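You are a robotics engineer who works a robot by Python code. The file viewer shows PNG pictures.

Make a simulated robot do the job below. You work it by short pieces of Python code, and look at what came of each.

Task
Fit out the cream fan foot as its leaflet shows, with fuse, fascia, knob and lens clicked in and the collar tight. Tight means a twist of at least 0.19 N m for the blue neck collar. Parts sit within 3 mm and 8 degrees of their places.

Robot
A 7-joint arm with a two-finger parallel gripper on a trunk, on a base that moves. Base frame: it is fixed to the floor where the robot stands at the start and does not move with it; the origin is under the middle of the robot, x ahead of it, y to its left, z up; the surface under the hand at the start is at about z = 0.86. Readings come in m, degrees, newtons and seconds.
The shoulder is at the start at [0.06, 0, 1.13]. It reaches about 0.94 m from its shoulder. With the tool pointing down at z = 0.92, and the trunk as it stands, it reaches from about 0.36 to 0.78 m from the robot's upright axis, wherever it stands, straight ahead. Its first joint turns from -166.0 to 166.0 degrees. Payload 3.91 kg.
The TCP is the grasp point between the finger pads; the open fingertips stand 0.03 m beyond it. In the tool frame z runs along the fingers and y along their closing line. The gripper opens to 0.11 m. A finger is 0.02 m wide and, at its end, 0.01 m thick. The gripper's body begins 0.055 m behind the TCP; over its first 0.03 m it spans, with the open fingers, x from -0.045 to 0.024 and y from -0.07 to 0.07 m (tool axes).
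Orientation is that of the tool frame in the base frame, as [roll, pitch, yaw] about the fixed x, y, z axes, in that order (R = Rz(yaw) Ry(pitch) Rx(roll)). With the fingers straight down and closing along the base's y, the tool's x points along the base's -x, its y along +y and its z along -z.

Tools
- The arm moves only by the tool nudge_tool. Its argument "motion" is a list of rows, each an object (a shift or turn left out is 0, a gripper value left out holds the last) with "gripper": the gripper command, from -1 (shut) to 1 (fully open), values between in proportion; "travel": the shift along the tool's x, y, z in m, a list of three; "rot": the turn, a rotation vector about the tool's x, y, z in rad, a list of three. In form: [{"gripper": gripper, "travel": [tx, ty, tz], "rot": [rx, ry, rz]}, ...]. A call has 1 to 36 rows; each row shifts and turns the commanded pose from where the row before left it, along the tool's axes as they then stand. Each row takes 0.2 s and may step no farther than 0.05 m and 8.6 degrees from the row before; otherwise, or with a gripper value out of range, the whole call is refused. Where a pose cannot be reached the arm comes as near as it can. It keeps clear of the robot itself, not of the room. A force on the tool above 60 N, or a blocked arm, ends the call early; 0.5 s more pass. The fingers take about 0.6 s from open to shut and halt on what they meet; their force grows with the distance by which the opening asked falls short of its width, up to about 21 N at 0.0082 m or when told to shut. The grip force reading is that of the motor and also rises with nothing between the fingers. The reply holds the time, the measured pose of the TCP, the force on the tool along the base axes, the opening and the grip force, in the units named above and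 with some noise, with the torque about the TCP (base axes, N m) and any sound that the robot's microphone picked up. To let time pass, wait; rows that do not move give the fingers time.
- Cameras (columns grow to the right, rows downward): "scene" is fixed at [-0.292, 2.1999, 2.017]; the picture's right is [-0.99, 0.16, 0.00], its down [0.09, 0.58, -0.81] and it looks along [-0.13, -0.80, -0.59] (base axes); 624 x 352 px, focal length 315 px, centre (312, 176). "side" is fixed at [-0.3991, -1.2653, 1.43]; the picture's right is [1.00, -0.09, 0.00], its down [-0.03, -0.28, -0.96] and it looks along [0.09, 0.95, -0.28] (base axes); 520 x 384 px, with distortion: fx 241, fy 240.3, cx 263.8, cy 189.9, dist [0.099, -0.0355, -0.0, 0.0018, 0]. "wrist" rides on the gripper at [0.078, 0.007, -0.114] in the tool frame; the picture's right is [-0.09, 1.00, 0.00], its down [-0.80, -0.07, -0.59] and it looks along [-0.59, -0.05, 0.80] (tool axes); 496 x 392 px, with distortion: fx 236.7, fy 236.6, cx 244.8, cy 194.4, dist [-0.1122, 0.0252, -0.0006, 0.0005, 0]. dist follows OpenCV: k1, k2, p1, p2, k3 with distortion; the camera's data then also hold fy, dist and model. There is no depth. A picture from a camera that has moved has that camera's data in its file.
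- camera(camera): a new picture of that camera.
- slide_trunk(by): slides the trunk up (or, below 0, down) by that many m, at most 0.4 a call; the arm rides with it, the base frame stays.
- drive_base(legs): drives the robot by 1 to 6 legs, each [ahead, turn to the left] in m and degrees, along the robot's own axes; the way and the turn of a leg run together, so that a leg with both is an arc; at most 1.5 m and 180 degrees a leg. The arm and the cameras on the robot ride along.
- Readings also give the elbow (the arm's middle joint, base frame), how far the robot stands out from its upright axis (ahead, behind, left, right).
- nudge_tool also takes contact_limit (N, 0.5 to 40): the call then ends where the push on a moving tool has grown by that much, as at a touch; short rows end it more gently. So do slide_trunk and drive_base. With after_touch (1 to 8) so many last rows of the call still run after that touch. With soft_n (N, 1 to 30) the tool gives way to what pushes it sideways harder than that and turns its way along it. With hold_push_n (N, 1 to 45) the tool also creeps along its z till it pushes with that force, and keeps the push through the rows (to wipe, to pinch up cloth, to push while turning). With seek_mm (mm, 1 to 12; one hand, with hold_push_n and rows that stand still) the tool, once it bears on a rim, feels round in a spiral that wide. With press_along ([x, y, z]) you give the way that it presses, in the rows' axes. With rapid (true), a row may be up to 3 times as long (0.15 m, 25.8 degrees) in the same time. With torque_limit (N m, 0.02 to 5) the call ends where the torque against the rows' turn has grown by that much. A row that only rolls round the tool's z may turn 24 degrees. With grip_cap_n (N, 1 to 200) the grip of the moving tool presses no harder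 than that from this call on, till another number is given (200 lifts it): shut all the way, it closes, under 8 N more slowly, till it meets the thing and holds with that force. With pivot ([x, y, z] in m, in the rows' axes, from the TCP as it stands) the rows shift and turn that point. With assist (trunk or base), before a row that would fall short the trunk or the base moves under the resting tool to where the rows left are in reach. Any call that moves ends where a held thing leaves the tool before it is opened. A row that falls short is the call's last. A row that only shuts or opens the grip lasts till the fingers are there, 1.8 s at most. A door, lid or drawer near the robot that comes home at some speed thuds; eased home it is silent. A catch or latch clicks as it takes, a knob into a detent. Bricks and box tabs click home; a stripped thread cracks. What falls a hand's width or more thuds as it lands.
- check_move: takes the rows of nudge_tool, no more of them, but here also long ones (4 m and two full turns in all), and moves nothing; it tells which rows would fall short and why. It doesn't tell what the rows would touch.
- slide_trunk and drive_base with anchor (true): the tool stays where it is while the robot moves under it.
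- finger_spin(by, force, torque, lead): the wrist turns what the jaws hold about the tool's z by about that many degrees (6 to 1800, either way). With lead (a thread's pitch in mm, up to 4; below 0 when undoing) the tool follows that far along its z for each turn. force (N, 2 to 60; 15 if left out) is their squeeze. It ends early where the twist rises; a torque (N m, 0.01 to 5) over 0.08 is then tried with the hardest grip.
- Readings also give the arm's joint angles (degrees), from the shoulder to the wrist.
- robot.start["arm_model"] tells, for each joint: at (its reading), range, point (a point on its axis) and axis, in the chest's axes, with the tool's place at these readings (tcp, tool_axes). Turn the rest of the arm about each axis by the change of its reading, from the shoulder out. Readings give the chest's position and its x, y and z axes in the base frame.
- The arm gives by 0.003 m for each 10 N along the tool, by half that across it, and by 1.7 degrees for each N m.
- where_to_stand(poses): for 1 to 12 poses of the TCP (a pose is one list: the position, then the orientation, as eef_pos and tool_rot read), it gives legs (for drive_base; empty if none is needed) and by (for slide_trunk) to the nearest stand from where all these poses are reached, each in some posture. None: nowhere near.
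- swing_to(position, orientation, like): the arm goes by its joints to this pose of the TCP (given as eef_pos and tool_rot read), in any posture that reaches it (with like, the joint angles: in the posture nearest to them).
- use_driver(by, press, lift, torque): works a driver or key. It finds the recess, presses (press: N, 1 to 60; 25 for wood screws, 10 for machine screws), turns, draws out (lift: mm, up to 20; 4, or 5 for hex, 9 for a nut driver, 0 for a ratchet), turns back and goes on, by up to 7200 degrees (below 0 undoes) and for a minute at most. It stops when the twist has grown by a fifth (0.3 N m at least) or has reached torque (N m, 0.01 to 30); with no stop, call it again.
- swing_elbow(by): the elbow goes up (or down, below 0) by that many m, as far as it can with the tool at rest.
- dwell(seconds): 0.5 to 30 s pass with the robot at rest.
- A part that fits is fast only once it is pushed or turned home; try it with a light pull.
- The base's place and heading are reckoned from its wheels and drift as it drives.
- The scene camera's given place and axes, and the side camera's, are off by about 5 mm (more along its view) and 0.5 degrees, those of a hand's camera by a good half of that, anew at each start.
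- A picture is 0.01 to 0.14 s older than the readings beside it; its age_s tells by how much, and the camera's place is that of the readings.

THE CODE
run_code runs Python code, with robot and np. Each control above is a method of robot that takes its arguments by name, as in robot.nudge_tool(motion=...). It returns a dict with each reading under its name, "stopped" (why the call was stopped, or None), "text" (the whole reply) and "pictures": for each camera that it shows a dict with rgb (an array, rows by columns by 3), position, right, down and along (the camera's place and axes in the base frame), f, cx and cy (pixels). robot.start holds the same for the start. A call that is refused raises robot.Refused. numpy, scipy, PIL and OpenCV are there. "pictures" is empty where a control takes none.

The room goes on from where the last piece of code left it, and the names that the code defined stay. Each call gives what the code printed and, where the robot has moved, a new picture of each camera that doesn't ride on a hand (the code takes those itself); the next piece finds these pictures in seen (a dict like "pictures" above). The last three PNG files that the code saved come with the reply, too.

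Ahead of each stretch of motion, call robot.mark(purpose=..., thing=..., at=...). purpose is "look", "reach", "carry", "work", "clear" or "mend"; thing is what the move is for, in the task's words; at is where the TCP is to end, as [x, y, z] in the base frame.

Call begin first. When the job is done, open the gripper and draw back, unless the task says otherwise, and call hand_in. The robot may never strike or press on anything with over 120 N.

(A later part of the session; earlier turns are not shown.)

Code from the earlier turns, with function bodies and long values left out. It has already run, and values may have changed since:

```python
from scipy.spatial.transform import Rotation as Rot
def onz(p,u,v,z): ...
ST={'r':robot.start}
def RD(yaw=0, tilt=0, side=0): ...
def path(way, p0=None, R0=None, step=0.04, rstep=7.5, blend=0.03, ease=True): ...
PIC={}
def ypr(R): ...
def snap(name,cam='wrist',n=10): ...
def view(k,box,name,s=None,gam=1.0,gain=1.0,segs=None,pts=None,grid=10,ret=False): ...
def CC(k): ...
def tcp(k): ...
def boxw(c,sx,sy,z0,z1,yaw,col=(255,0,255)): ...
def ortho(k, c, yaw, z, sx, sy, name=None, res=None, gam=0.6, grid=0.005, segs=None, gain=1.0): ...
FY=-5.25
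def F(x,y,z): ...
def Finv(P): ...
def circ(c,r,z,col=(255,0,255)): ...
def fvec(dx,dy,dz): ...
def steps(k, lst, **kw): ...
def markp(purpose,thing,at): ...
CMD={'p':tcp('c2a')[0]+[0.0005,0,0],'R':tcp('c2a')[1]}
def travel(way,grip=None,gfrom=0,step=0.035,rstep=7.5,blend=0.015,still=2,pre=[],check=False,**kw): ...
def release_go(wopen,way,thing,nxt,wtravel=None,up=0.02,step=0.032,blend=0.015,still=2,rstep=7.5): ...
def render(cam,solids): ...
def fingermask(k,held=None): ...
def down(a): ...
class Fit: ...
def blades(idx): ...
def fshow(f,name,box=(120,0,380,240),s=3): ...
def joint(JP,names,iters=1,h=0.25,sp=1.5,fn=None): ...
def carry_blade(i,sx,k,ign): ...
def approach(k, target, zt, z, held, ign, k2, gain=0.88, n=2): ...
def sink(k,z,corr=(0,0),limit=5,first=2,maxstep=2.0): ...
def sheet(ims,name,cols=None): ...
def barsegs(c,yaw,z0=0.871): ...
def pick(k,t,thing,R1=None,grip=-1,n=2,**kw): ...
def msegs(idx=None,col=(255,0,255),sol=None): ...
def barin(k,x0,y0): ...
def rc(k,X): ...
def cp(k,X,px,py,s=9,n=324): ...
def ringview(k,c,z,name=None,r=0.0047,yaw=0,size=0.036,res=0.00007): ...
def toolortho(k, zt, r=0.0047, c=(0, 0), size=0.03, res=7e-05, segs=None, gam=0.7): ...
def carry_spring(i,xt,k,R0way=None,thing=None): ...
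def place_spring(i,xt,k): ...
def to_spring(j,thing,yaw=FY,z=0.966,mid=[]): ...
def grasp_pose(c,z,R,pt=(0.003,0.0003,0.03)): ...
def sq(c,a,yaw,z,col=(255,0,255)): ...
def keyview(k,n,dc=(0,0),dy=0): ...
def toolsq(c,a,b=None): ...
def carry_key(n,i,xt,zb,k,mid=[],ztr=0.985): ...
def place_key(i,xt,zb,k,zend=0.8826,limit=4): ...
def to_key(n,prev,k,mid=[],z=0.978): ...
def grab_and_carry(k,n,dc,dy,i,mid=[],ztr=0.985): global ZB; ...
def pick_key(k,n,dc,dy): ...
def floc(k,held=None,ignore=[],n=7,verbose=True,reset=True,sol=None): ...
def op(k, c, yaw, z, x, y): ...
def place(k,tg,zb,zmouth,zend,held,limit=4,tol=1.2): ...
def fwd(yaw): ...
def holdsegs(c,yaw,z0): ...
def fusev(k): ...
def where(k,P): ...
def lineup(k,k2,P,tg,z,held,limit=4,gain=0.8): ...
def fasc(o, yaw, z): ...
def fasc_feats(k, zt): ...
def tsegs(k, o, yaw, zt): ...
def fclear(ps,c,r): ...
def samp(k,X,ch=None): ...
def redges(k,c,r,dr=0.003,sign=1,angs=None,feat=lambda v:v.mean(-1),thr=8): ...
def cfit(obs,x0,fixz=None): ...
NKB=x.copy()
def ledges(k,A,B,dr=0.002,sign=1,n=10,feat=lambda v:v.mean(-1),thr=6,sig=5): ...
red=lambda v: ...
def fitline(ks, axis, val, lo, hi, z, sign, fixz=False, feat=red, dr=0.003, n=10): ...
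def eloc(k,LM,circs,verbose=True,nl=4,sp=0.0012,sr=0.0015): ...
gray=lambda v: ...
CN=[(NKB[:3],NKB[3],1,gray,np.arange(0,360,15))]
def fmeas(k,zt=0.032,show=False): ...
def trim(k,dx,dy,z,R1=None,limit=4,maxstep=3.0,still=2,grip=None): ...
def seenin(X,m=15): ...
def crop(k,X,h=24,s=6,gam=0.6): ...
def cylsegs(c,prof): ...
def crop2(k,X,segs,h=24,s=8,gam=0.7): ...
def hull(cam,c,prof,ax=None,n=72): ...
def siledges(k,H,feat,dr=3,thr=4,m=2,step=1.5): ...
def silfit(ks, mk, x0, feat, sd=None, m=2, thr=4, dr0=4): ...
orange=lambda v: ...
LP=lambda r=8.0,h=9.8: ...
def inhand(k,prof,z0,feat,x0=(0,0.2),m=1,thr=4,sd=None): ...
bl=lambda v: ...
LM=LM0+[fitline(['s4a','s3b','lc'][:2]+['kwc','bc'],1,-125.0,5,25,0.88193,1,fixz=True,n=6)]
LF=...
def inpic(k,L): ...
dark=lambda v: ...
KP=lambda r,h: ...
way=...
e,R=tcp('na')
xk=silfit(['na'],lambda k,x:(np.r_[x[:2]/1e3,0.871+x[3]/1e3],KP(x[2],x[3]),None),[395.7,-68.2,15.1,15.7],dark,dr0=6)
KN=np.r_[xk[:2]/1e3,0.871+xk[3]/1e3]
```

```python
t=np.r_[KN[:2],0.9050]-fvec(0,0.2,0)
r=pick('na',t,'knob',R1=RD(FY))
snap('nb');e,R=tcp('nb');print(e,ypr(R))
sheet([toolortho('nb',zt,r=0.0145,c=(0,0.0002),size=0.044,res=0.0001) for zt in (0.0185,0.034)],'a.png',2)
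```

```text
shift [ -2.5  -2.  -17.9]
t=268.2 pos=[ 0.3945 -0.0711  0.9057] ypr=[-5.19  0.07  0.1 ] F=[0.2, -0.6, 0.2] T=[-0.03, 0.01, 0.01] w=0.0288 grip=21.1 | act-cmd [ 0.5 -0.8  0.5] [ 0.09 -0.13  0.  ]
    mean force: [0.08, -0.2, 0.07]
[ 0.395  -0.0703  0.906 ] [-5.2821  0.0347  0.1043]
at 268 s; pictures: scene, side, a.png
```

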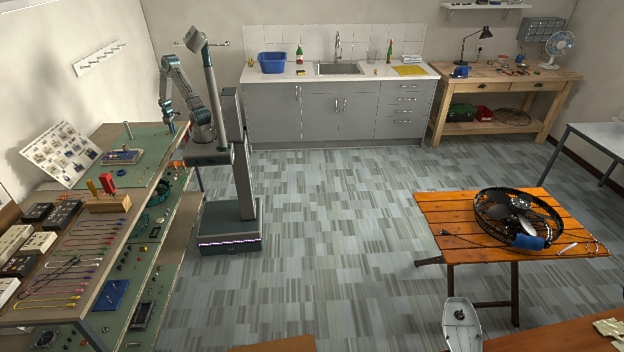

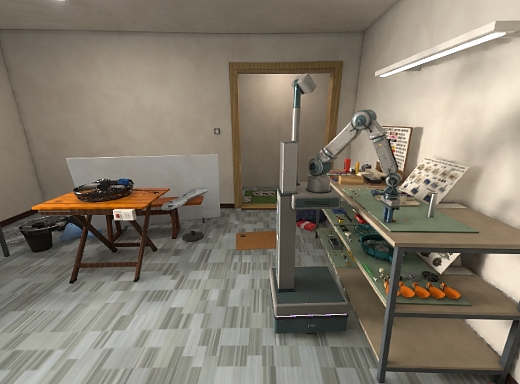

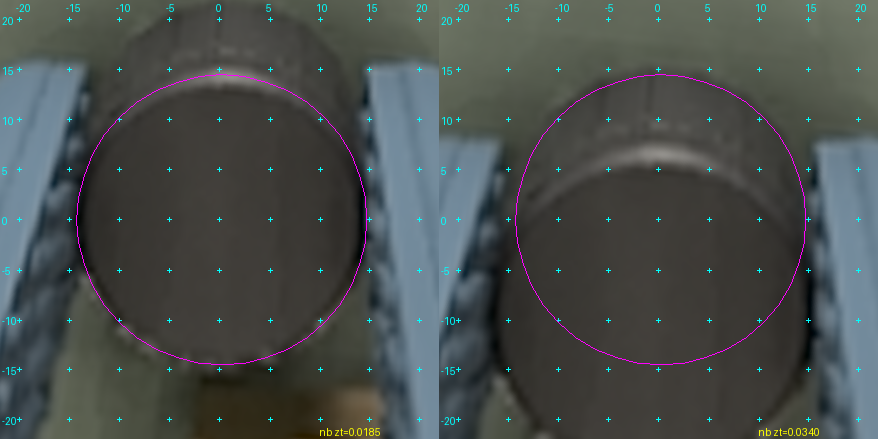

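```python
SH=F(-91.05,18.1,0.9236)
sheet([ortho(k,SH,FY,0.9236,0.016,0.016,None,res=0.00005,segs=circ(SH,0.003,0.9236)+circ(SH,0.002,0.9236),gam=0.8,grid=0.002) for k in ['tc3','fd','fh','ge','gh']],'a.png',5)
print([ (k,Finv(CC(k)['position']).round(3)) for k in ['tc3','fd','fh','ge','gh']])
```

```text
[('tc3', array([-169.798,   25.6  ,    1.031])), ('fd', array([-110.813,  -19.526,    1.062])), ('fh', array([-110.877,  -22.041,    1.052])), ('ge', array([-105.891,  -23.823,    1.059])), ('gh', array([-107.124,  -23.701,    1.051]))]
at 268 s; pictures: a.png
```

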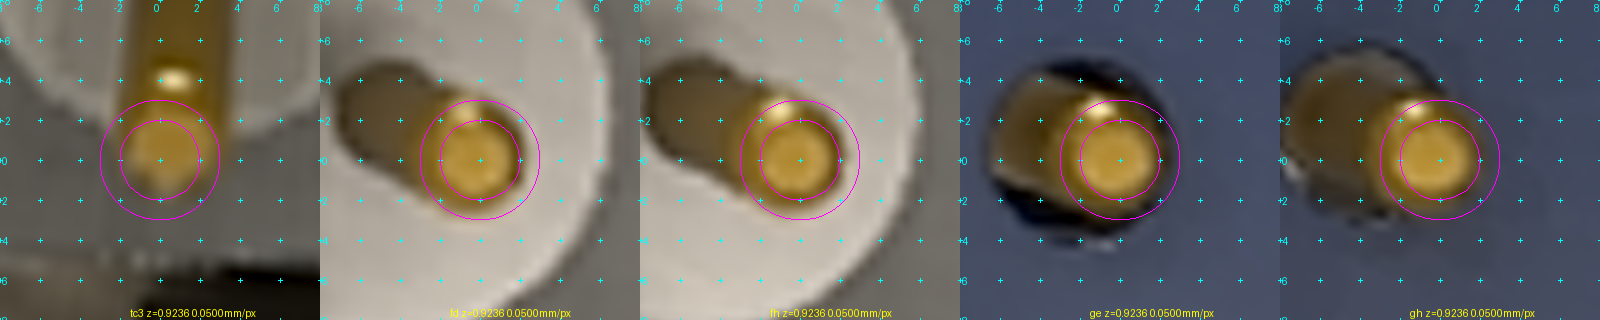

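```python
e0=CMD['p'].copy();tg=F(-91.4,17.65,0.9690);SHX=np.array([-91.05,17.8]);PK=np.array([-0.00035,0.00015,0.0347])
markp('carry','knob',F(-91.4,17.65,0.947))
way=[(e0+[0,0,0.025],CMD['R']),(e0+[0.035,0.065,0.07],RD(FY)),(tg+[-0.013,-0.024,0.016],RD(FY)),(tg,RD(FY))]
r=travel(way,step=0.034,blend=0.015,still=3)
snap('nc');e,R=tcp('nc');print(Finv(e),ypr(R))
view('nc',(0,0,496,250),'a.png',s=3,gam=0.7,segs=circ(F(-91.05,17.8,0),0.003,0.9236)+circ(NKB[:3],NKB[3],NKB[2])+boxw(F(-30.8,1.93,0),0.1955,0.1056,None,0.9113,FY))
```

```text
t=271.9 pos=[0.6002 0.2986 0.9664] ypr=[-5.24  0.09  0.07] F=[1.2, 0.2, -1.1] T=[0.02, -0.01, 0.0] w=0.0288 grip=20.3 | act-cmd [ 2.4  0.5 -2.6] [ 0.07 -0.09  0.01]
    mean force: [0.12, 0.13, -0.46]
[-89.7415  18.7859   0.9673] [-5.2879  0.0664  0.042 ]
at 272 s; pictures: scene, side, a.png
```

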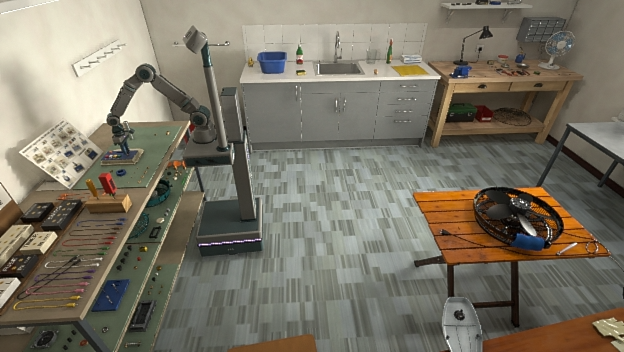

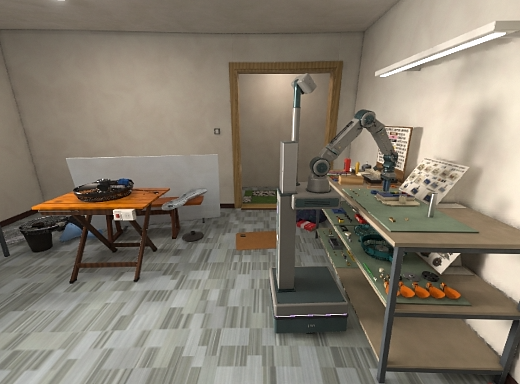

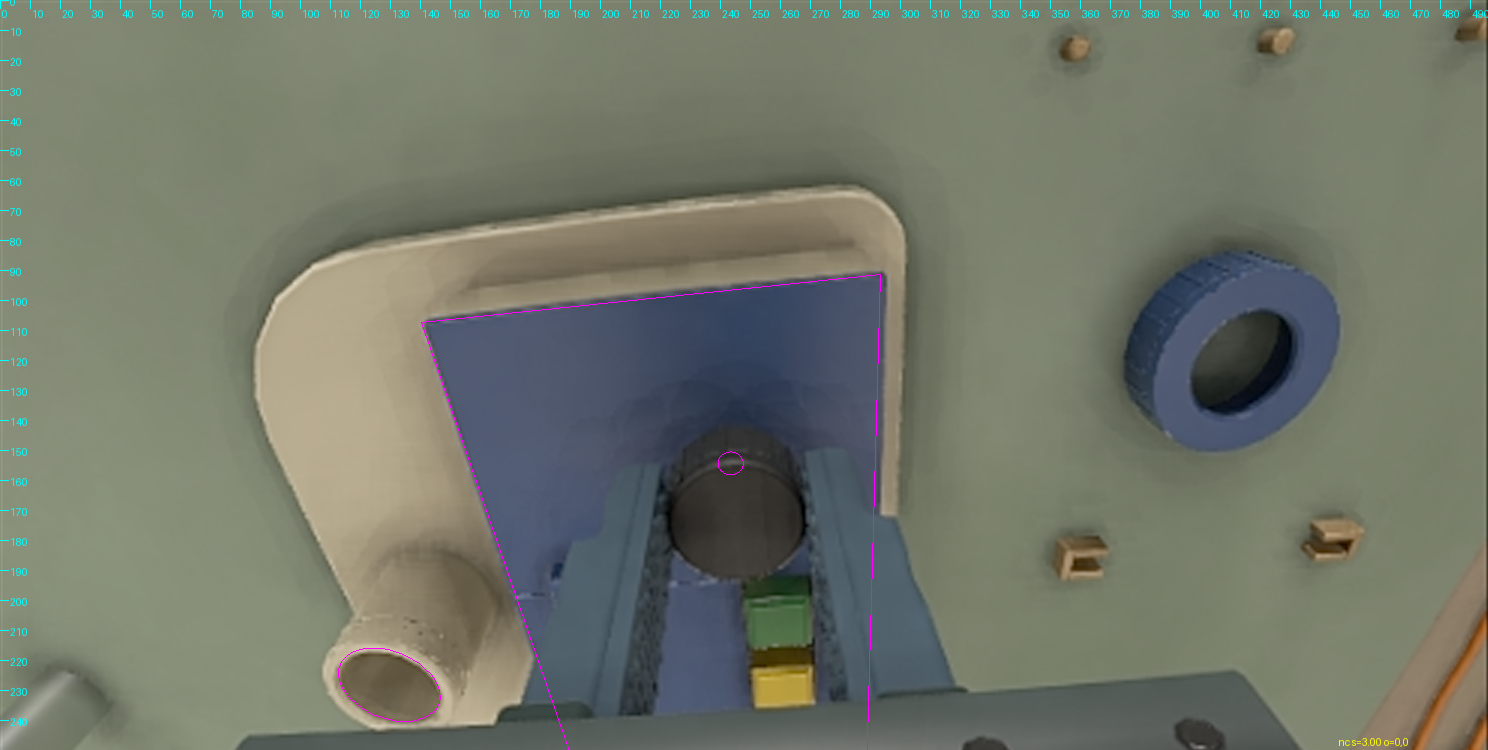

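```python
print(Finv(onz(CC('nc'),200,69.7,0.8819)),Finv(onz(CC('nc'),301,120,0.8819)))
ks=['tc','tc2','tc3','fd','fe','fg']
LM=LM+[fitline(ks,0,-142.3,-65,45,0.8819,1,dr=0.002),fitline(['tc','tc2','tc3','kgc','kgc2','kyc','kwc'],1,67.5,-115,-50,0.8819,-1,dr=0.003)]
eloc('nc',inpic('nc',LM),CN);q=where('nc',PK);print(q,q[:2]-SHX)
fitline(['nc'],1,-50.85,-120,-60,0.9113,-1,fixz=True,feat=gray);fitline(['nc'],1,54.72,-120,-100,0.9113,1,fixz=True,feat=gray,dr=0.002);fitline(['nc'],0,-128.6,-40,45,0.9113,-1,fixz=True,feat=gray,dr=0.002)
sheet([toolortho('nc',zt,r=0.0148,c=PK[:2],size=0.044,res=0.0001) for zt in (0.0192,0.0347)],'a.png',2)
```

```text
[-144.0003  -10.0613    0.8819] [-97.7388  66.5698   0.8819]
edge 0 [-142.6  880.5] 60 0.1 {'tc2': 0.03, 'fg': 0.05, 'fd': 0.0, 'tc3': -0.02, 'tc': -0.02, 'fe': -0.02}
edge 1 [ 65.67 881.12] 46 0.06 {'tc2': -0.05, 'kgc2': -0.02, 'kgc': 0.01, 'kyc': 0.03, 'tc3': 0.08, 'tc': 0.0, 'kwc': -0.02}
eloc nc: n=70 med=0.13 corr [-0.23 -0.58 -0.94] [ 0.05 -0.01 -0.08] sd [0.25 0.26 0.19] foot [-89.9103  18.186    0.9663] [-5.37  0.08  0.09]
    {0: 0.02, 1: -0.07, 2: 0.08, 3: -0.45, 4: -0.07, 5: -0.07, 6: 0.18, 8: 0.1, 9: 0.07, 100: -0.05}
[-89.5169  18.3965   0.9316] [1.5331 0.5965]
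edge 1 [-50.75 911.3 ] 10 0.05 {'nc': 0.0}
edge 1 [ 55.07 911.3 ] 10 0.05 {'nc': 0.0}
edge 0 [-129.71  911.3 ] 10 0.08 {'nc': -0.04}
at 272 s; pictures: a.png
```

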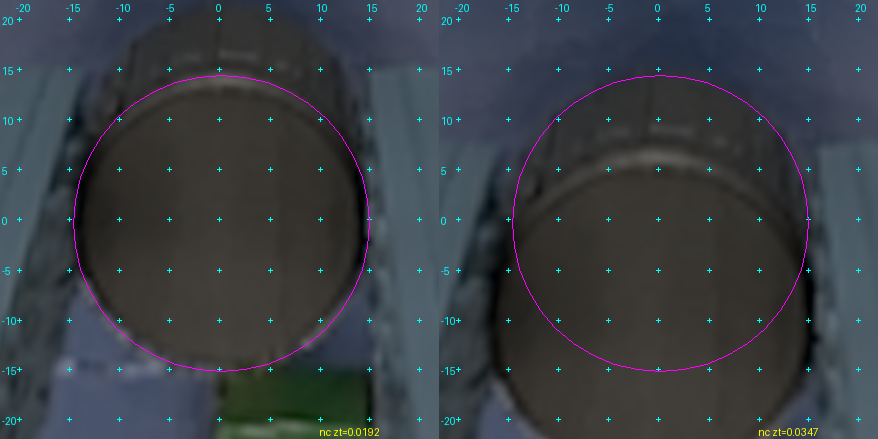

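```python
d=-(q[:2]-SHX)*0.8
r=trim('nc',d[0],d[1],0.9608,RD(FY))
snap('nd');eloc('nd',inpic('nd',LM),CN);q=where('nd',PK);print(q,q[:2]-SHX)
```

```text
t=273.1 pos=[0.5974 0.2975 0.9625] ypr=[-5.15  0.06  0.1 ] F=[-0.5, -0.4, 0.4] T=[-0.01, 0.02, 0.0] w=0.0288 grip=21.4 | act-cmd [ 0.  -0.4 -0. ] [ 0.17 -0.12 -0.02]
    mean force: [-0.25, 0.03, -0.44]
eloc nd: n=66 med=0.14 corr [-1.06  0.41 -1.51] [-0.02  0.04 -0.11] sd [0.24 0.27 0.19] foot [-92.4945  17.6854   0.9618] [-5.3   0.08  0.07]
    {0: 0.09, 1: 0.16, 2: 0.06, 3: -0.02, 4: 0.23, 5: -0.1, 6: -0.37, 8: 0.05, 9: -0.05, 100: -0.05}
[-92.1027  17.8836   0.9271] [-1.0527  0.0836]
at 273 s; pictures: scene, side
```

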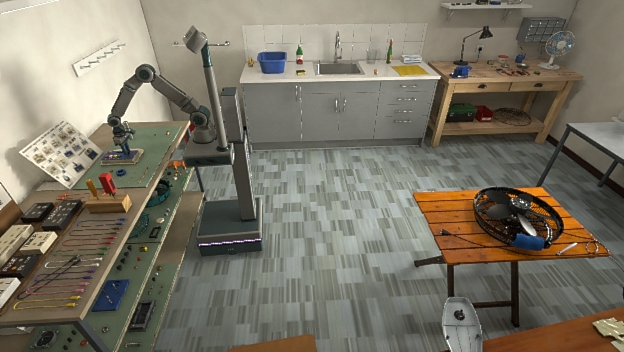

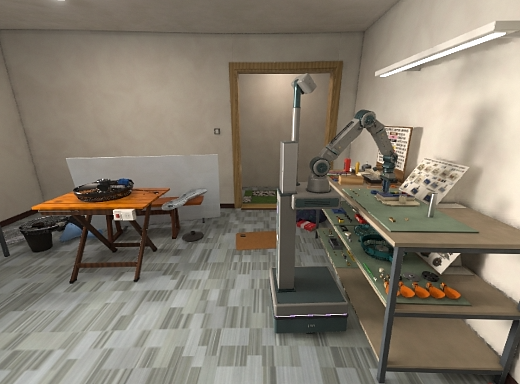

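```python
markp('work','knob',F(-91.4,17.65,0.947))
r=steps('nd',[(0.8,0,-0.7),(0,0,-1),(0,0,-1),(0,0,-1.2)]+[(0,0,-1.6)]*5+[(0,0,-1)]*5+[(0,0,0)]*2,contact_limit=7)
snap('ne');eloc('ne',inpic('ne',LM),CN);q=where('ne',PK);print(q,q[:2]-SHX)
sheet([view(k,(195,120,300,215),None,s=5,gam=0.6,ret=True) for k in ('nd','ne')],'a.png',2)
```

```text
t=276.5 pos=[0.5971 0.2978 0.9479] ypr=[-5.26  0.19  0.05] F=[1.8, -0.6, 1.5] T=[-0.01, -0.08, 0.02] w=0.0288 grip=20.9 | act-cmd [-1.   0.1  2.2] [ 0.08 -0.22 -0.12]
    mean force: [1.76, 0.23, 1.59]
eloc ne: n=59 med=0.11 corr [ 0.15  0.33 -0.28] [-0.01  0.02 -0.08] sd [0.23 0.25 0.2 ] foot [-92.3943  17.3721   0.948 ] [-5.29  0.26  0.09]
    {0: 0.07, 1: 0.05, 2: 0.07, 3: -0.04, 4: 0.09, 5: -0.31, 6: -0.09, 7: -0.0, 8: -0.0, 100: -0.05}
[-91.8937  17.5929   0.9133] [-0.8437 -0.2071]
at 277 s; pictures: scene, side, a.png
```

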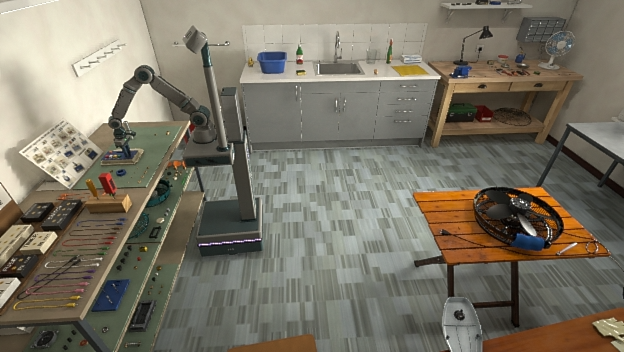

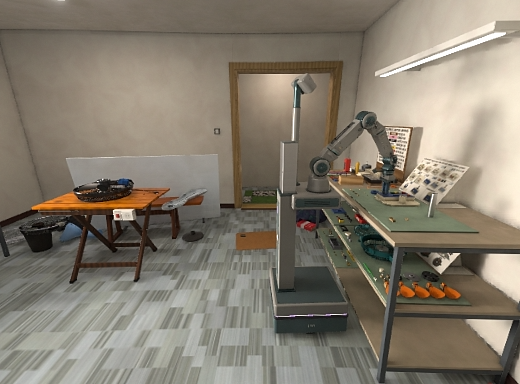

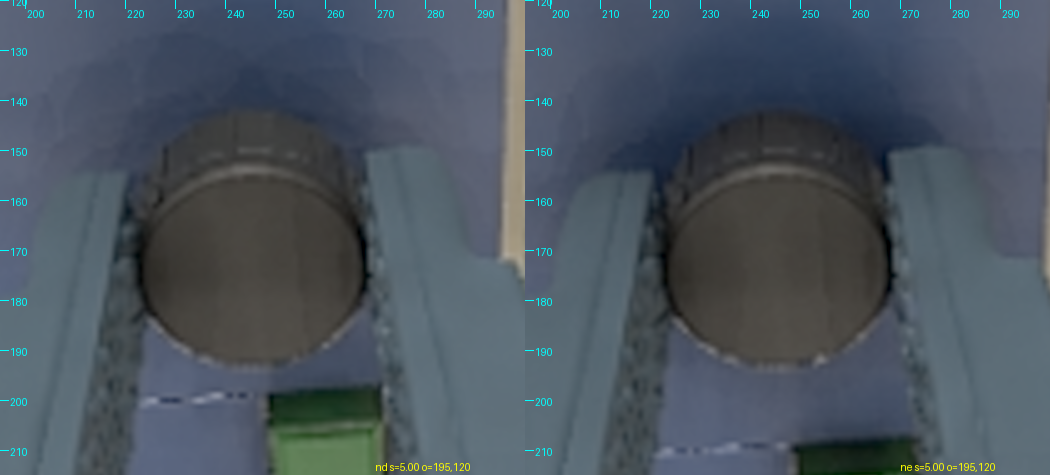

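```python
r=steps('ne',[(0.4,0,-0.8)]+[(0,0,-0.8)]*7+[(0,0,0)]*2,contact_limit=12)
snap('nf');eloc('nf',inpic('nf',LM),CN);q=where('nf',PK);print(q,q[:2]-SHX)
sheet([view(k,(195,120,300,215),None,s=5,gam=0.6,ret=True) for k in ('ne','nf')],'a.png',2)
```

```text
t=278.6 pos=[0.5993 0.2978 0.9466] ypr=[-5.25  0.09 -0.31] F=[-0.6, 0.2, 2.3] T=[0.04, -0.01, 0.04] w=0.0288 grip=21.1 | act-cmd [1.1 0.2 6.6] [-0.3  -0.07 -0.08]
    heard: snap
    stopped in row 8: the force on the tool changed by as much as was asked; the commanded pose now lies on the row's line, as far along as the tool got
eloc nf: n=59 med=0.11 corr [-1.33 -0.56 -0.54] [ 0.08 -0.01 -0.02] sd [0.23 0.25 0.19] foot [-90.8737  17.7158   0.9469] [-5.32  0.12 -0.24]
    {0: 0.01, 1: -0.09, 2: -0.02, 3: -0.12, 4: 0.18, 5: -0.17, 6: -0.04, 7: 0.02, 8: 0.06, 100: -0.0}
[-90.4367  17.7298   0.9122] [ 0.6133 -0.0702]
at 279 s; pictures: scene, side, a.png
```

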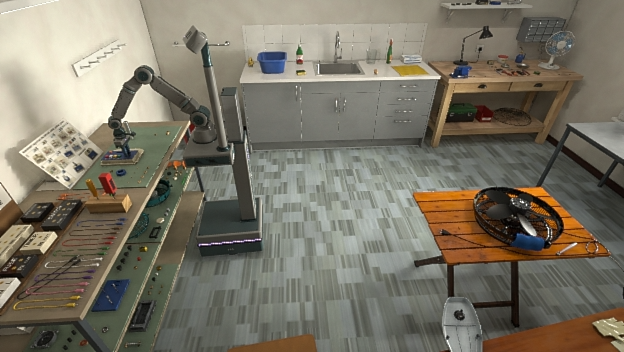

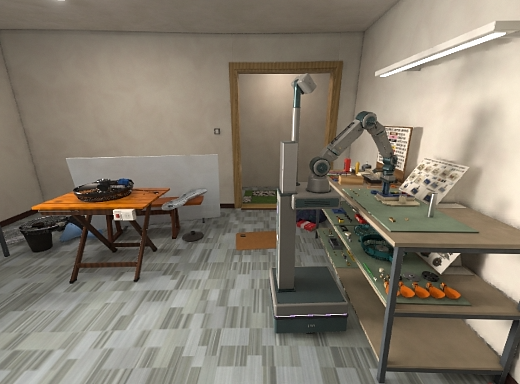

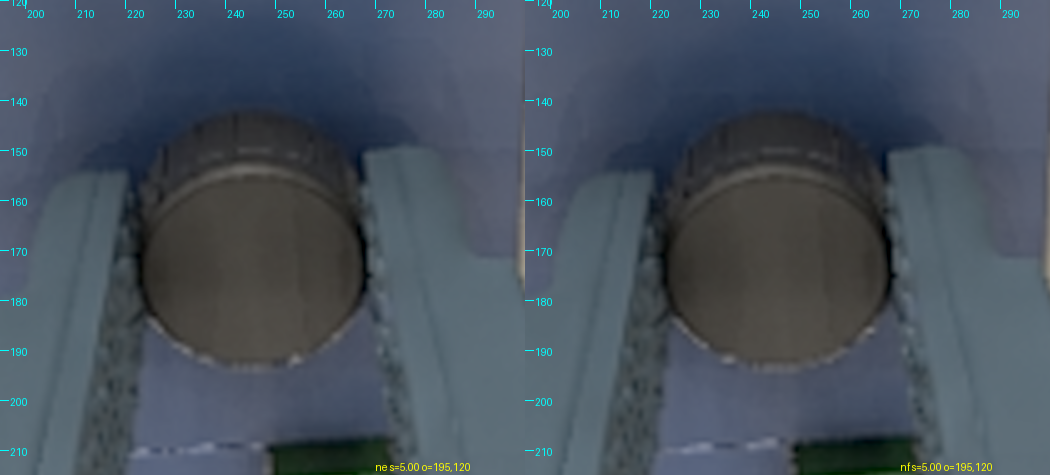

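```python
r=steps('nf',[(0,0,0.9),(0,0,0.9),(0,0,0.7)]+[(0,0,0)]*3,contact_limit=8)
snap('ng');eloc('ng',inpic('ng',LM),CN);q=where('ng',PK);print(q,q[:2]-SHX)
TB=np.array([0.6775,-0.018,1.01])
print(seenin(TB,5));print(seenin(TB*[1,1,0]+[0,0,0.871],5))
sheet([view(k,(195,120,300,215),None,s=4,gam=0.6,ret=True) for k in ('nf','ng')],'a.png',2)
```

```text
t=280.1 pos=[0.5976 0.2977 0.9492] ypr=[-5.34  0.08 -0.26] F=[-0.3, 1.0, 0.4] T=[0.01, -0.01, -0.02] w=0.0288 grip=21.2 | act-cmd [-1.6 -0.1  0.1] [-0.17 -0.04 -0.15]
    mean force: [0.51, 0.47, -0.71]
eloc ng: n=60 med=0.10 corr [ 0.78  0.46 -0.05] [-0.03  0.02  0.06] sd [0.23 0.25 0.19] foot [-91.5588  17.6835   0.9488] [-5.31  0.07 -0.24]
    {0: 0.03, 1: -0.1, 2: 0.03, 3: 0.1, 4: 0.1, 5: -0.25, 6: -0.05, 7: -0.02, 8: 0.02, 100: 0.02}
[-91.1511  17.6925   0.9141] [-0.1011 -0.1075]
[('ov1', array([ 42., 209.]), np.float64(0.427)), ('kya', array([ 67., 111.]), np.float64(0.059))]
[('ov1', array([ 87., 155.]), np.float64(0.513)), ('p4a', array([260.,  81.]), np.float64(0.31)), ('kya', array([192.,  51.]), np.float64(0.188)), ('kyb', array([180.,  57.]), np.float64(0.164)), ('tb', array([137., 221.]), np.float64(0.224)), ('gc', array([ 34., 190.]), np.float64(0.362)), ('gd', array([ 21., 197.]), np.float64(0.353)), ('ge', array([ 16., 199.]), np.float64(0.348)), ('gf', array([ 11., 205.]), np.float64(0.344)), ('gg', array([ 12., 205.]), np.float64(0.345)), ('gh', array([ 12., 205.]), np.float64(0.345))]
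at 280 s; pictures: scene, side, a.png
```

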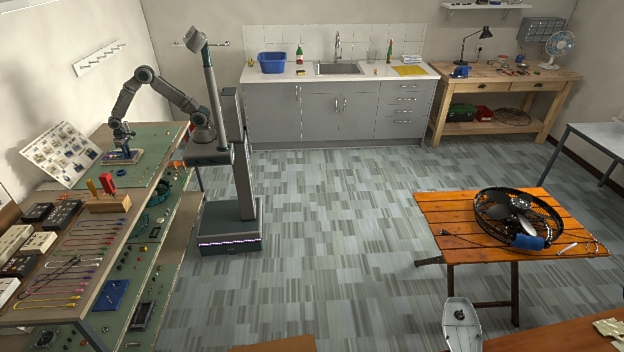

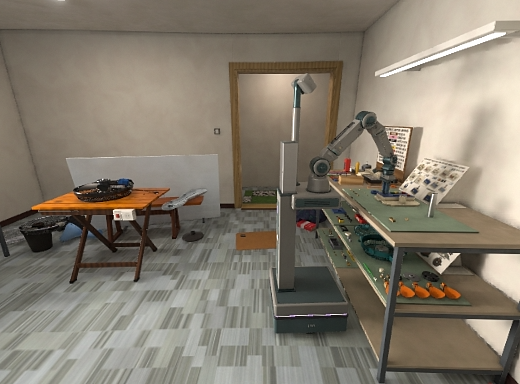

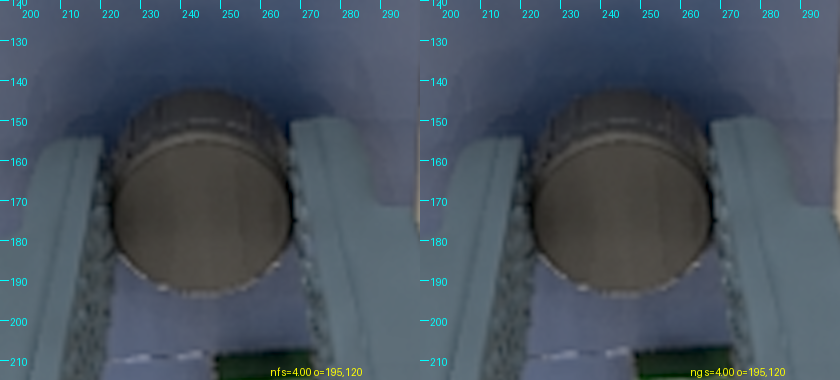

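```python
r=steps('ng',[(0,0,0.8)]*5+[(0,0,0)]*3,contact_limit=4)
snap('nh');eloc('nh',inpic('nh',LM),CN);q=where('nh',PK);print(q,q[:2]-SHX)
```

```text
t=281.8 pos=[0.5976 0.2984 0.9513] ypr=[-5.3   0.08 -0.29] F=[-0.7, -0.2, -0.6] T=[0.01, 0.0, 0.02] w=0.0288 grip=20.9 | act-cmd [-1.1  0.6 -1.8] [-0.16 -0.02 -0.07]
    stopped in row 6: the force on the tool changed by as much as was asked; the commanded pose now lies on the row's line, as far along as the tool got
eloc nh: n=62 med=0.11 corr [ 0.2  -1.24 -0.93] [ 0.02  0.   -0.04] sd [0.23 0.25 0.19] foot [-91.3385  17.7407   0.9507] [-5.33  0.08 -0.25]
    {0: 0.01, 1: -0.05, 2: 0.05, 3: -0.22, 4: 0.08, 5: -0.27, 6: 0.23, 7: 0.06, 8: 0.05, 100: 0.08}
[-90.9271  17.7414   0.916 ] [ 0.1229 -0.0586]
at 282 s; pictures: scene, side
```

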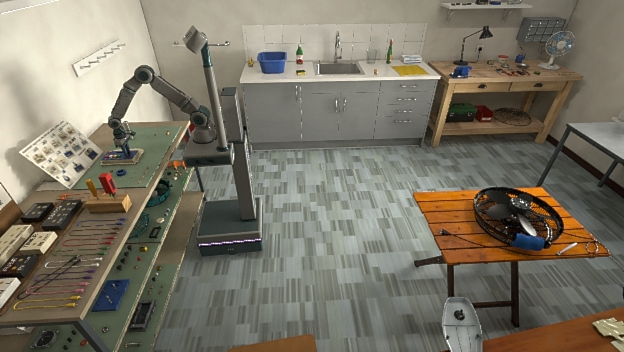

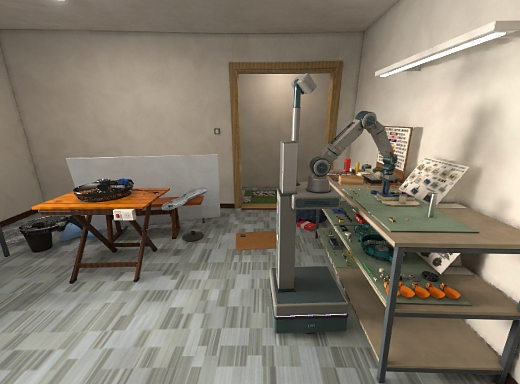

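```python
r=steps('nh',[(0,0,-1.2)]*2+[(0,0,-0.9)]*3+[(0,0,0)]*2,contact_limit=6)
snap('ni');eloc('ni',inpic('ni',LM),CN);q=where('ni',PK);print(q,q[:2]-SHX)
sg=cylsegs(TB,[(14.7,0.871),(14.7,1.01)])
sheet([view(k,(0,0,496,260),None,s=1.5,gam=0.8,ret=True,segs=sg,grid=20) for k in ('ov1','p4a','kya','kyb')],'a.png',2)
```

```text
t=283.4 pos=[0.5978 0.2978 0.9465] ypr=[-5.25  0.14 -0.14] F=[-0.4, 2.3, 2.7] T=[0.09, 0.0, 0.02] w=0.0288 grip=20.8 | act-cmd [ 0.2 -0.6  0.3] [ 0.03 -0.08 -0.  ]
    mean force: [0.19, 1.19, 2.46]
eloc ni: n=59 med=0.10 corr [ 0.24 -0.22  1.01] [-0.05  0.02 -0.01] sd [0.23 0.25 0.19] foot [-91.5817  17.5552   0.9468] [-5.3   0.18 -0.12]
    {0: 0.02, 1: 0.11, 2: -0.04, 3: 0.05, 4: 0.2, 5: -0.13, 6: -0.28, 7: -0.0, 8: 0.03, 100: 0.04}
[-91.1188  17.6406   0.9121] [-0.0688 -0.1594]
at 283 s; pictures: scene, side, a.png
```

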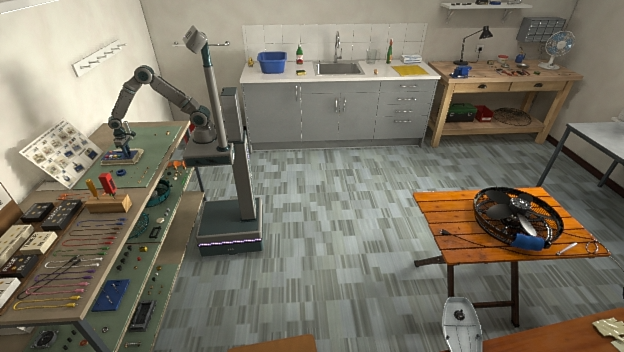

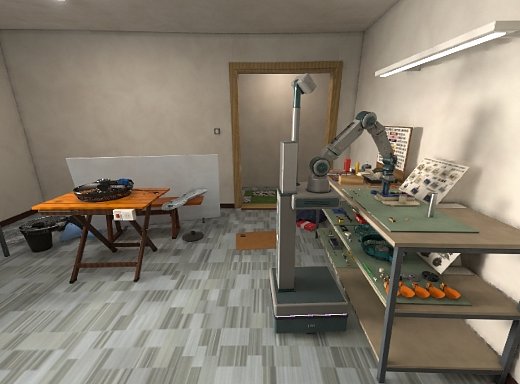

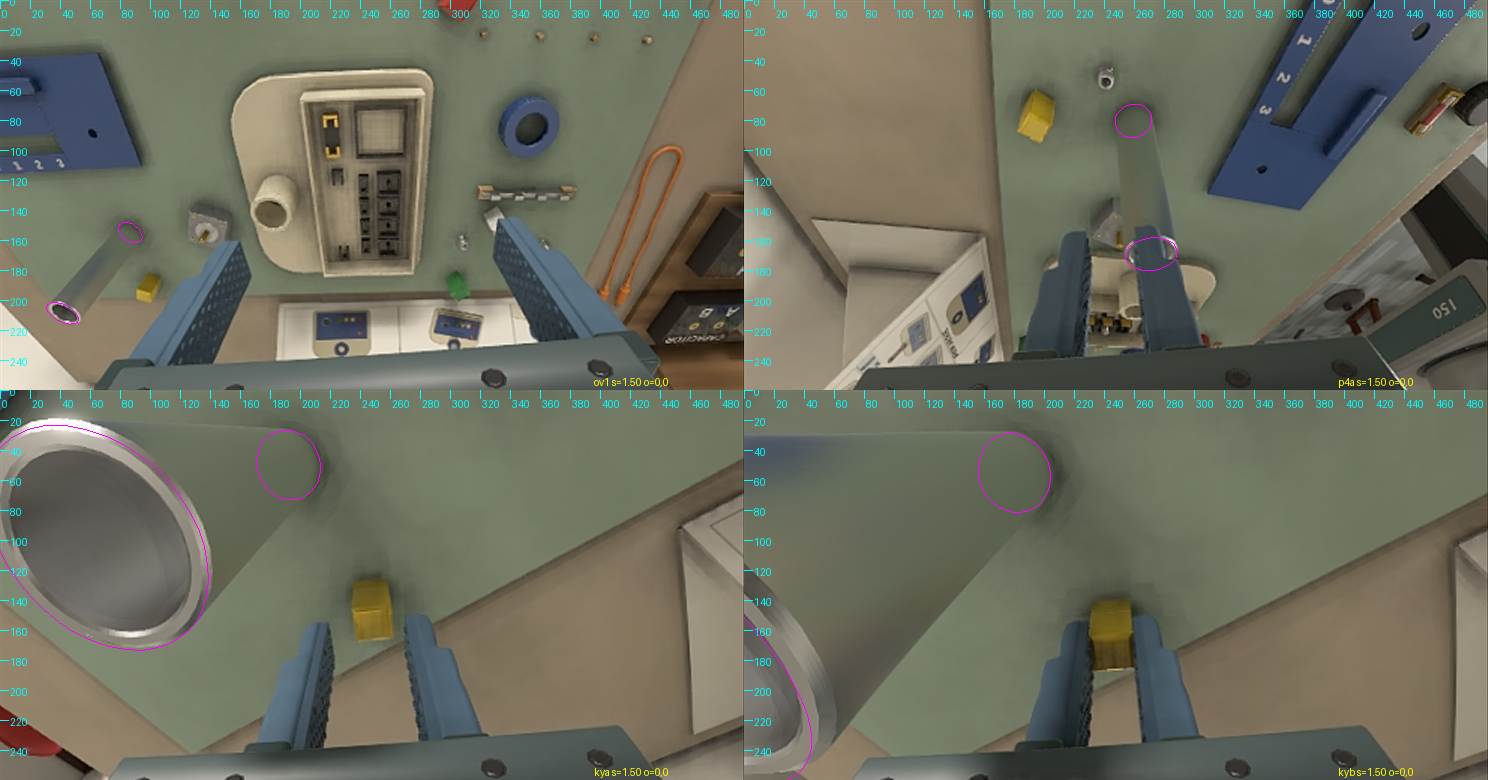

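```python
sg=sum([circ(NKB[:3],0.0152,z) for z in (0.9285,0.8816)],[])
sg2=sum([circ(NKB[:3],0.0152,z) for z in (0.9285,0.890)],[])
CL=np.array([0.612,0.444,0.89])
blue=lambda v:v[...,2]-v[...,1]
CP=lambda r,h:[(r-0.5,0),(r,-0.5),(r,-h)]
for k in ['nc','ni','tc','kgc']:
    xc=silfit([k],lambda k,x:(np.r_[x[:2]/1e3,0.871+x[3]/1e3],CP(x[2],x[3]),None),[612,444,27,19],blue,dr0=6,thr=2)
xc=silfit(['nc','ni','tc','kgc','ov1','fd','kyc'],lambda k,x:(np.r_[x[:2]/1e3,x[4]/1e3+x[3]/1e3],CP(x[2],x[3]),None),list(xc)+[871],blue,dr0=3,thr=2)
CL=np.r_[xc[:2]/1e3,(xc[3]+xc[4])/1e3]
sgc=cylsegs(CL,[(xc[2],CL[2]),(xc[2],xc[4]/1e3),(15.8,CL[2])])
sheet([view('lc',(80,10,190,110),None,s=4.5,gam=0.7,ret=True,segs=s_) for s_ in (sg,sg2,None)]+[crop2('ni',CL,sgc,55,4.5),crop2('ni',CL,None,55,4.5,0.5),crop2('kgc',CL,None,55,4.5,0.5)],'a.png',3)
```

```text
silfit [609.36 441.97  26.83  18.67] n {'nc': 144} med 0.1
silfit [609.35 441.86  26.84  18.58] n {'ni': 156} med 0.09
silfit [609.15 441.64  26.72  18.79] n {'tc': 160} med 0.1
silfit [609.59 441.61  26.71  18.74] n {'kgc': 192} med 0.1
Traceback (most recent call last):
  File "code149", line 8, in <module>
    xc=silfit(['nc','ni','tc','kgc','ov1','fd','kyc'],lambda k,x:(np.r_[x[:2]/1e3,x[4]/1e3+x[3]/1e3],CP(x[2],x[3]),None),list(xc)+[871],blue,dr0=3,thr=2)
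  File "code129", line 16, in silfit
    ob={k:siledges(k,hull(CAMS[k],*mk(k,x)),feat,dr0 if it==0 else 2,thr,m) for k in ks}
          ~~~~~~~~^^^^^^^^^^^^^^^^^^^^^^^^^^^^^^^^^^^^^^^^^^^^^^^^^^^^^^^^^
  File "code129", line 10, in siledges
    f=feat(cv2.remap(PIC[k]['f32'].astype(np.float32),uv[...,0],uv[...,1],cv2.INTER_CUBIC,borderMode=cv2.BORDER_REPLICATE));g=-gaussian_filter1d(f,5,axis=1,order=1)*10;j=g.argmax(1)
                     ~~~~~~^^^^^^^
KeyError: 'f32'
at 283 s; pictures: none, as the robot has not moved
```

```python
for k in PIC:
    if 'f32' not in PIC[k]: PIC[k]['f32']=PIC[k]['rgb'].astype(np.float32)
xc=np.array([609.35,441.8,26.8,18.7,871])
CL=np.r_[xc[:2]/1e3,(xc[3]+xc[4])/1e3]
sgc=cylsegs(CL,[(xc[2],CL[2]),(xc[2],xc[4]/1e3),(15.8,CL[2])])
sheet([view('lc',(80,10,190,110),None,s=4.5,gam=0.7,ret=True,segs=s_) for s_ in (sg,sg2,None)]+[crop2('ni',CL,sgc,55,4.5),crop2('ni',CL,None,55,4.5,0.5),crop2('kgc',CL,None,55,4.5,0.5)],'a.png',3)
```

```text
at 283 s; pictures: a.png
```

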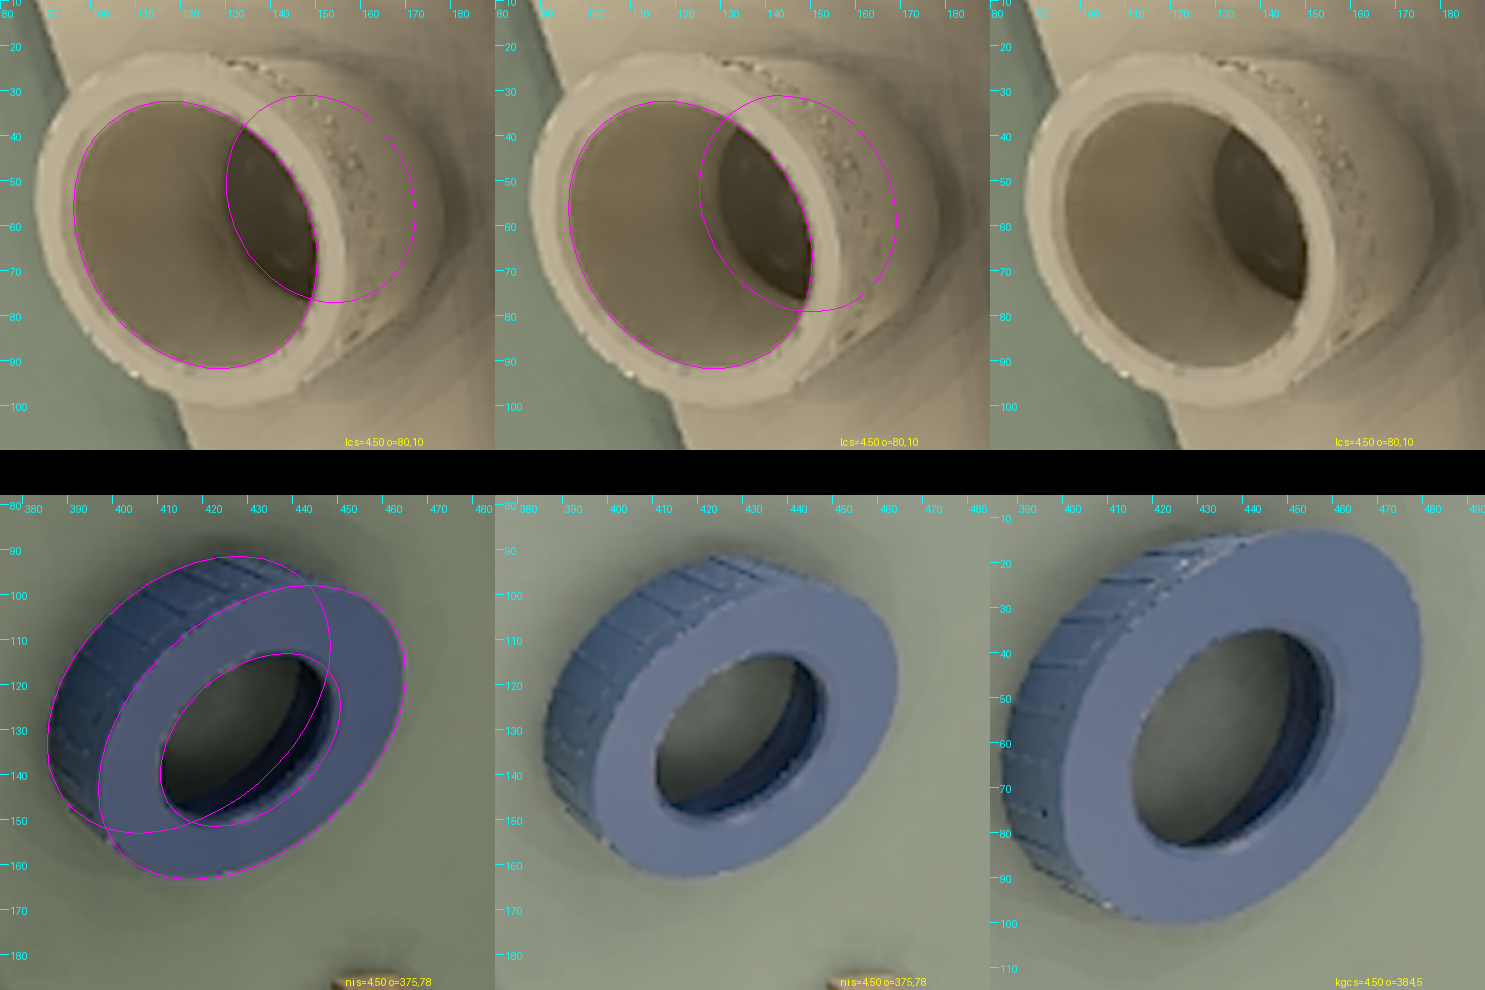

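```python
am=robot.start['arm_model']
AP=np.array(am['point']);AA=np.array(am['axis']);AA/=np.linalg.norm(AA,axis=1,keepdims=True);A0=np.array(am['at']);LIM=np.array(am['range'])
CHP=np.array(ST['r']['chest_position'] if 'chest_position' in ST['r'] else [0.0455,0.2486,1.1297]);CHR=Rot.from_euler('z',-2.29,degrees=True)
def FK(q):
    Rm=Rot.identity();t=np.zeros(3);pts=[];axs=[]
    for i in range(7):
        pts.append(CHP+CHR.apply(Rm.apply(AP[i])+t));axs.append(CHR.apply(Rm.apply(AA[i])))
        Ri=Rot.from_rotvec(AA[i]*np.radians(q[i]-A0[i]));t=t+Rm.apply(AP[i]-Ri.apply(AP[i]));Rm=Rm*Ri
    return CHP+CHR.apply(Rm.apply(am['tcp'])+t),CHR*Rm*Rot.from_matrix(np.array(am['tool_axes']).T),np.array(pts),np.array(axs)
def IK(q,p,R,n=12):
    q=np.array(q,float)
    for i in range(n):
        e,Rq,pts,axs=FK(q);J=np.r_[np.cross(axs,e-pts).T,axs.T*0.3];err=np.r_[p-e,(R*Rq.inv()).as_rotvec()*0.3]
        q=q+np.degrees(J.T@np.linalg.solve(J@J.T+1e-5*np.eye(6),err))
    return q,np.linalg.svd(J,compute_uv=False)[-1]
print([k for k in ST['r']])
q0=np.array(ST['r']['joint_angles'] if 'joint_angles' in ST['r'] else [1.8,37.4,13.2,107.2,-13.7,36.8,22.7]);print(FK(q0)[0],ypr(FK(q0)[1]))
TH=38;GP=np.array([0,0,0.025])
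def cpose(c,yaw,th=TH): R=RD(yaw,-th);return np.array(c)-R.apply(GP),R
cN=np.r_[NKB[:2],0.93]
for seq in (np.arange(0,200,15),np.arange(0,-200,-15)):
    q=q0.copy();e,R=FK(q)[:2]
    for s in np.linspace(0,1,10): q,_=IK(q,*cpose(cN,0,TH*s))
    y0=0
    for y in seq:
        for yy in np.linspace(y0,y,4): q,sv=IK(q,*cpose(cN,yy))
        y0=y;print(y,q.round(0),sv.round(3),FK(q)[2][5].round(2),'LIM' if ((q<LIM[:,0])|(q>LIM[:,1])).any() else '')
```

```text
['stopped', 'text', 'clock', 'eef_pos', 'tool_rot', 'ft_force', 'mean force', 'torque', 'gripper_width', 'finger_force', 'joint angles', 'elbow', "joints allow a turn about the tool's z of", 'trunk travel left (down, up)', 'robot x, y, heading', 'stands out', 'chest position', 'chest axes', 'pictures']
[0.5973 0.2981 0.9464] [-5.2078  0.1519 -0.1594]
0 [  8.  67.  13.  53. -13. 100.   1.] 0.086 [0.79 0.19 1.11] 
15 [  6.  65.  13.  56. -20.  97.  -9.] 0.091 [0.78 0.22 1.11] 
30 [  4.  63.  14.  62. -28.  93. -18.] 0.1 [0.77 0.26 1.11] 
45 [  2.  59.  14.  69. -35.  87. -25.] 0.111 [0.75 0.29 1.11] 
60 [  1.  56.  15.  78. -42.  80. -32.] 0.121 [0.72 0.31 1.11] 
75 [  1.  52.  16.  86. -50.  72. -37.] 0.128 [0.68 0.32 1.11] 
90 [  1.  48.  16.  95. -58.  63. -41.] 0.128 [0.65 0.33 1.11] 
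105 [  1.  44.  16. 103. -68.  54. -45.] 0.117 [0.61 0.32 1.11] 
120 [  2.  41.  15. 111. -80.  45. -46.] 0.095 [0.58 0.31 1.11] 
135 [  4.  38.  14. 117. -95.  35. -45.] 0.072 [0.55 0.29 1.11] 
150 [   8.   36.   14.  122. -115.   28.  -41.] 0.06 [0.53 0.26 1.11] 
165 [  17.   36.   19.  125. -138.   23.  -38.] 0.066 [0.51 0.22 1.11] 
180 [  29.   37.   27.  125. -158.   18.  -38.] 0.081 [0.51 0.19 1.11] 
195 [  41.   41.   36.  123. -173.   10.  -43.] 0.099 [0.51 0.15 1.11] LIM
0 [  8.  67.  13.  53. -13. 100.   1.] 0.086 [0.79 0.19 1.11] 
-15 [11. 67. 13. 53. -6. 99. 12.] 0.086 [0.78 0.15 1.11] 
-30 [15. 65. 13. 57.  2. 95. 22.] 0.091 [0.77 0.11 1.11] 
-45 [18. 62. 13. 63.  9. 88. 31.] 0.1 [0.75 0.09 1.11] 
-60 [21. 59. 12. 70. 16. 80. 39.] 0.111 [0.72 0.06 1.11] 
-75 [24. 55. 12. 79. 23. 70. 45.] 0.12 [0.68 0.05 1.11] 
-90 [26. 51. 12. 88. 31. 60. 51.] 0.125 [0.65 0.04 1.11] 
-105 [28. 47. 12. 96. 39. 49. 55.] 0.121 [0.61 0.05 1.11] 
-120 [ 30.  43.  14. 105.  49.  38.  57.] 0.101 [0.58 0.06 1.11] 
-135 [ 33.  41.  19. 112.  62.  26.  56.] 0.069 [0.55 0.09 1.11] 
-150 [ 41.  41.  32. 118.  87.   9.  42.] 0.019 [0.53 0.11 1.11] 
-165 [ 22.  36.  13. 123. 134.  16.  18.] 0.053 [0.51 0.15 1.11] 
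-180 [  4.  34.  -3. 125. 158.  18.  15.] 0.073 [0.51 0.19 1.11] 
-195 [-13.  35. -16. 125. 180.  16.  16.] 0.084 [0.51 0.22 1.11] LIM
at 283 s; pictures: none, as the robot has not moved
```

```python
TB=np.array([0.6772,-0.0180,1.01])
way=[(np.array([0.632,0.16,1.055]),RD(15)),(np.array([TB[0]-0.004,TB[1]+0.014,1.072]),RD(38)),(np.array([TB[0],TB[1],1.052]),RD(40)),(np.array([TB[0],TB[1],1.008]),RD(40))]
ps=path([(CMD['p']+[0,0,0.026],CMD['R'])]+way,CMD['p'],CMD['R'],0.032,7.5,0.012)
for p,R in ps[-8:]: print((p-TB).round(3))
```

```text
[-0.034  0.135  0.049]
[-0.027  0.105  0.053]
[-0.019  0.075  0.056]
[-0.012  0.044  0.059]
[-0.004  0.015  0.059]
[-0.     0.001  0.035]
[0.    0.    0.009]
[ 0.     0.    -0.002]
at 283 s; pictures: none, as the robot has not moved
```

```python
way=[(np.array([0.632,0.16,1.055]),RD(15)),(np.array([TB[0]-0.002,TB[1]+0.006,1.076]),RD(39)),(np.array([TB[0],TB[1],1.055]),RD(40)),(np.array([TB[0],TB[1],1.008]),RD(40))]
r=release_go(0.041,way,'knob','metal tube',wtravel=0.064,up=0.026,step=0.028,blend=0.012,still=3)
snap('ua');e,R=tcp('ua');print(e,ypr(R))
view('ua',(130,60,370,260),'a.png',s=4,gam=0.8,segs=cylsegs(TB,[(14.8,0.871),(14.8,1.01)]))
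```

```text
opened 0.0408 [0.7, -0.3, -0.3]
t=288.0 pos=[ 0.6762 -0.0182  1.0084] ypr=[39.78 -0.02  0.13] F=[1.0, 0.6, -0.1] T=[-0.02, -0.01, -0.02] w=0.064 grip=0.1 | act-cmd [-1.  -0.2  0.4] [ 0.13  0.02 -0.22]
    mean force: [0.0, -0.2, -0.3]
[ 0.6767 -0.0179  1.0089] [39.7693 -0.0428  0.1287]
at 288 s; pictures: scene, side, a.png
```

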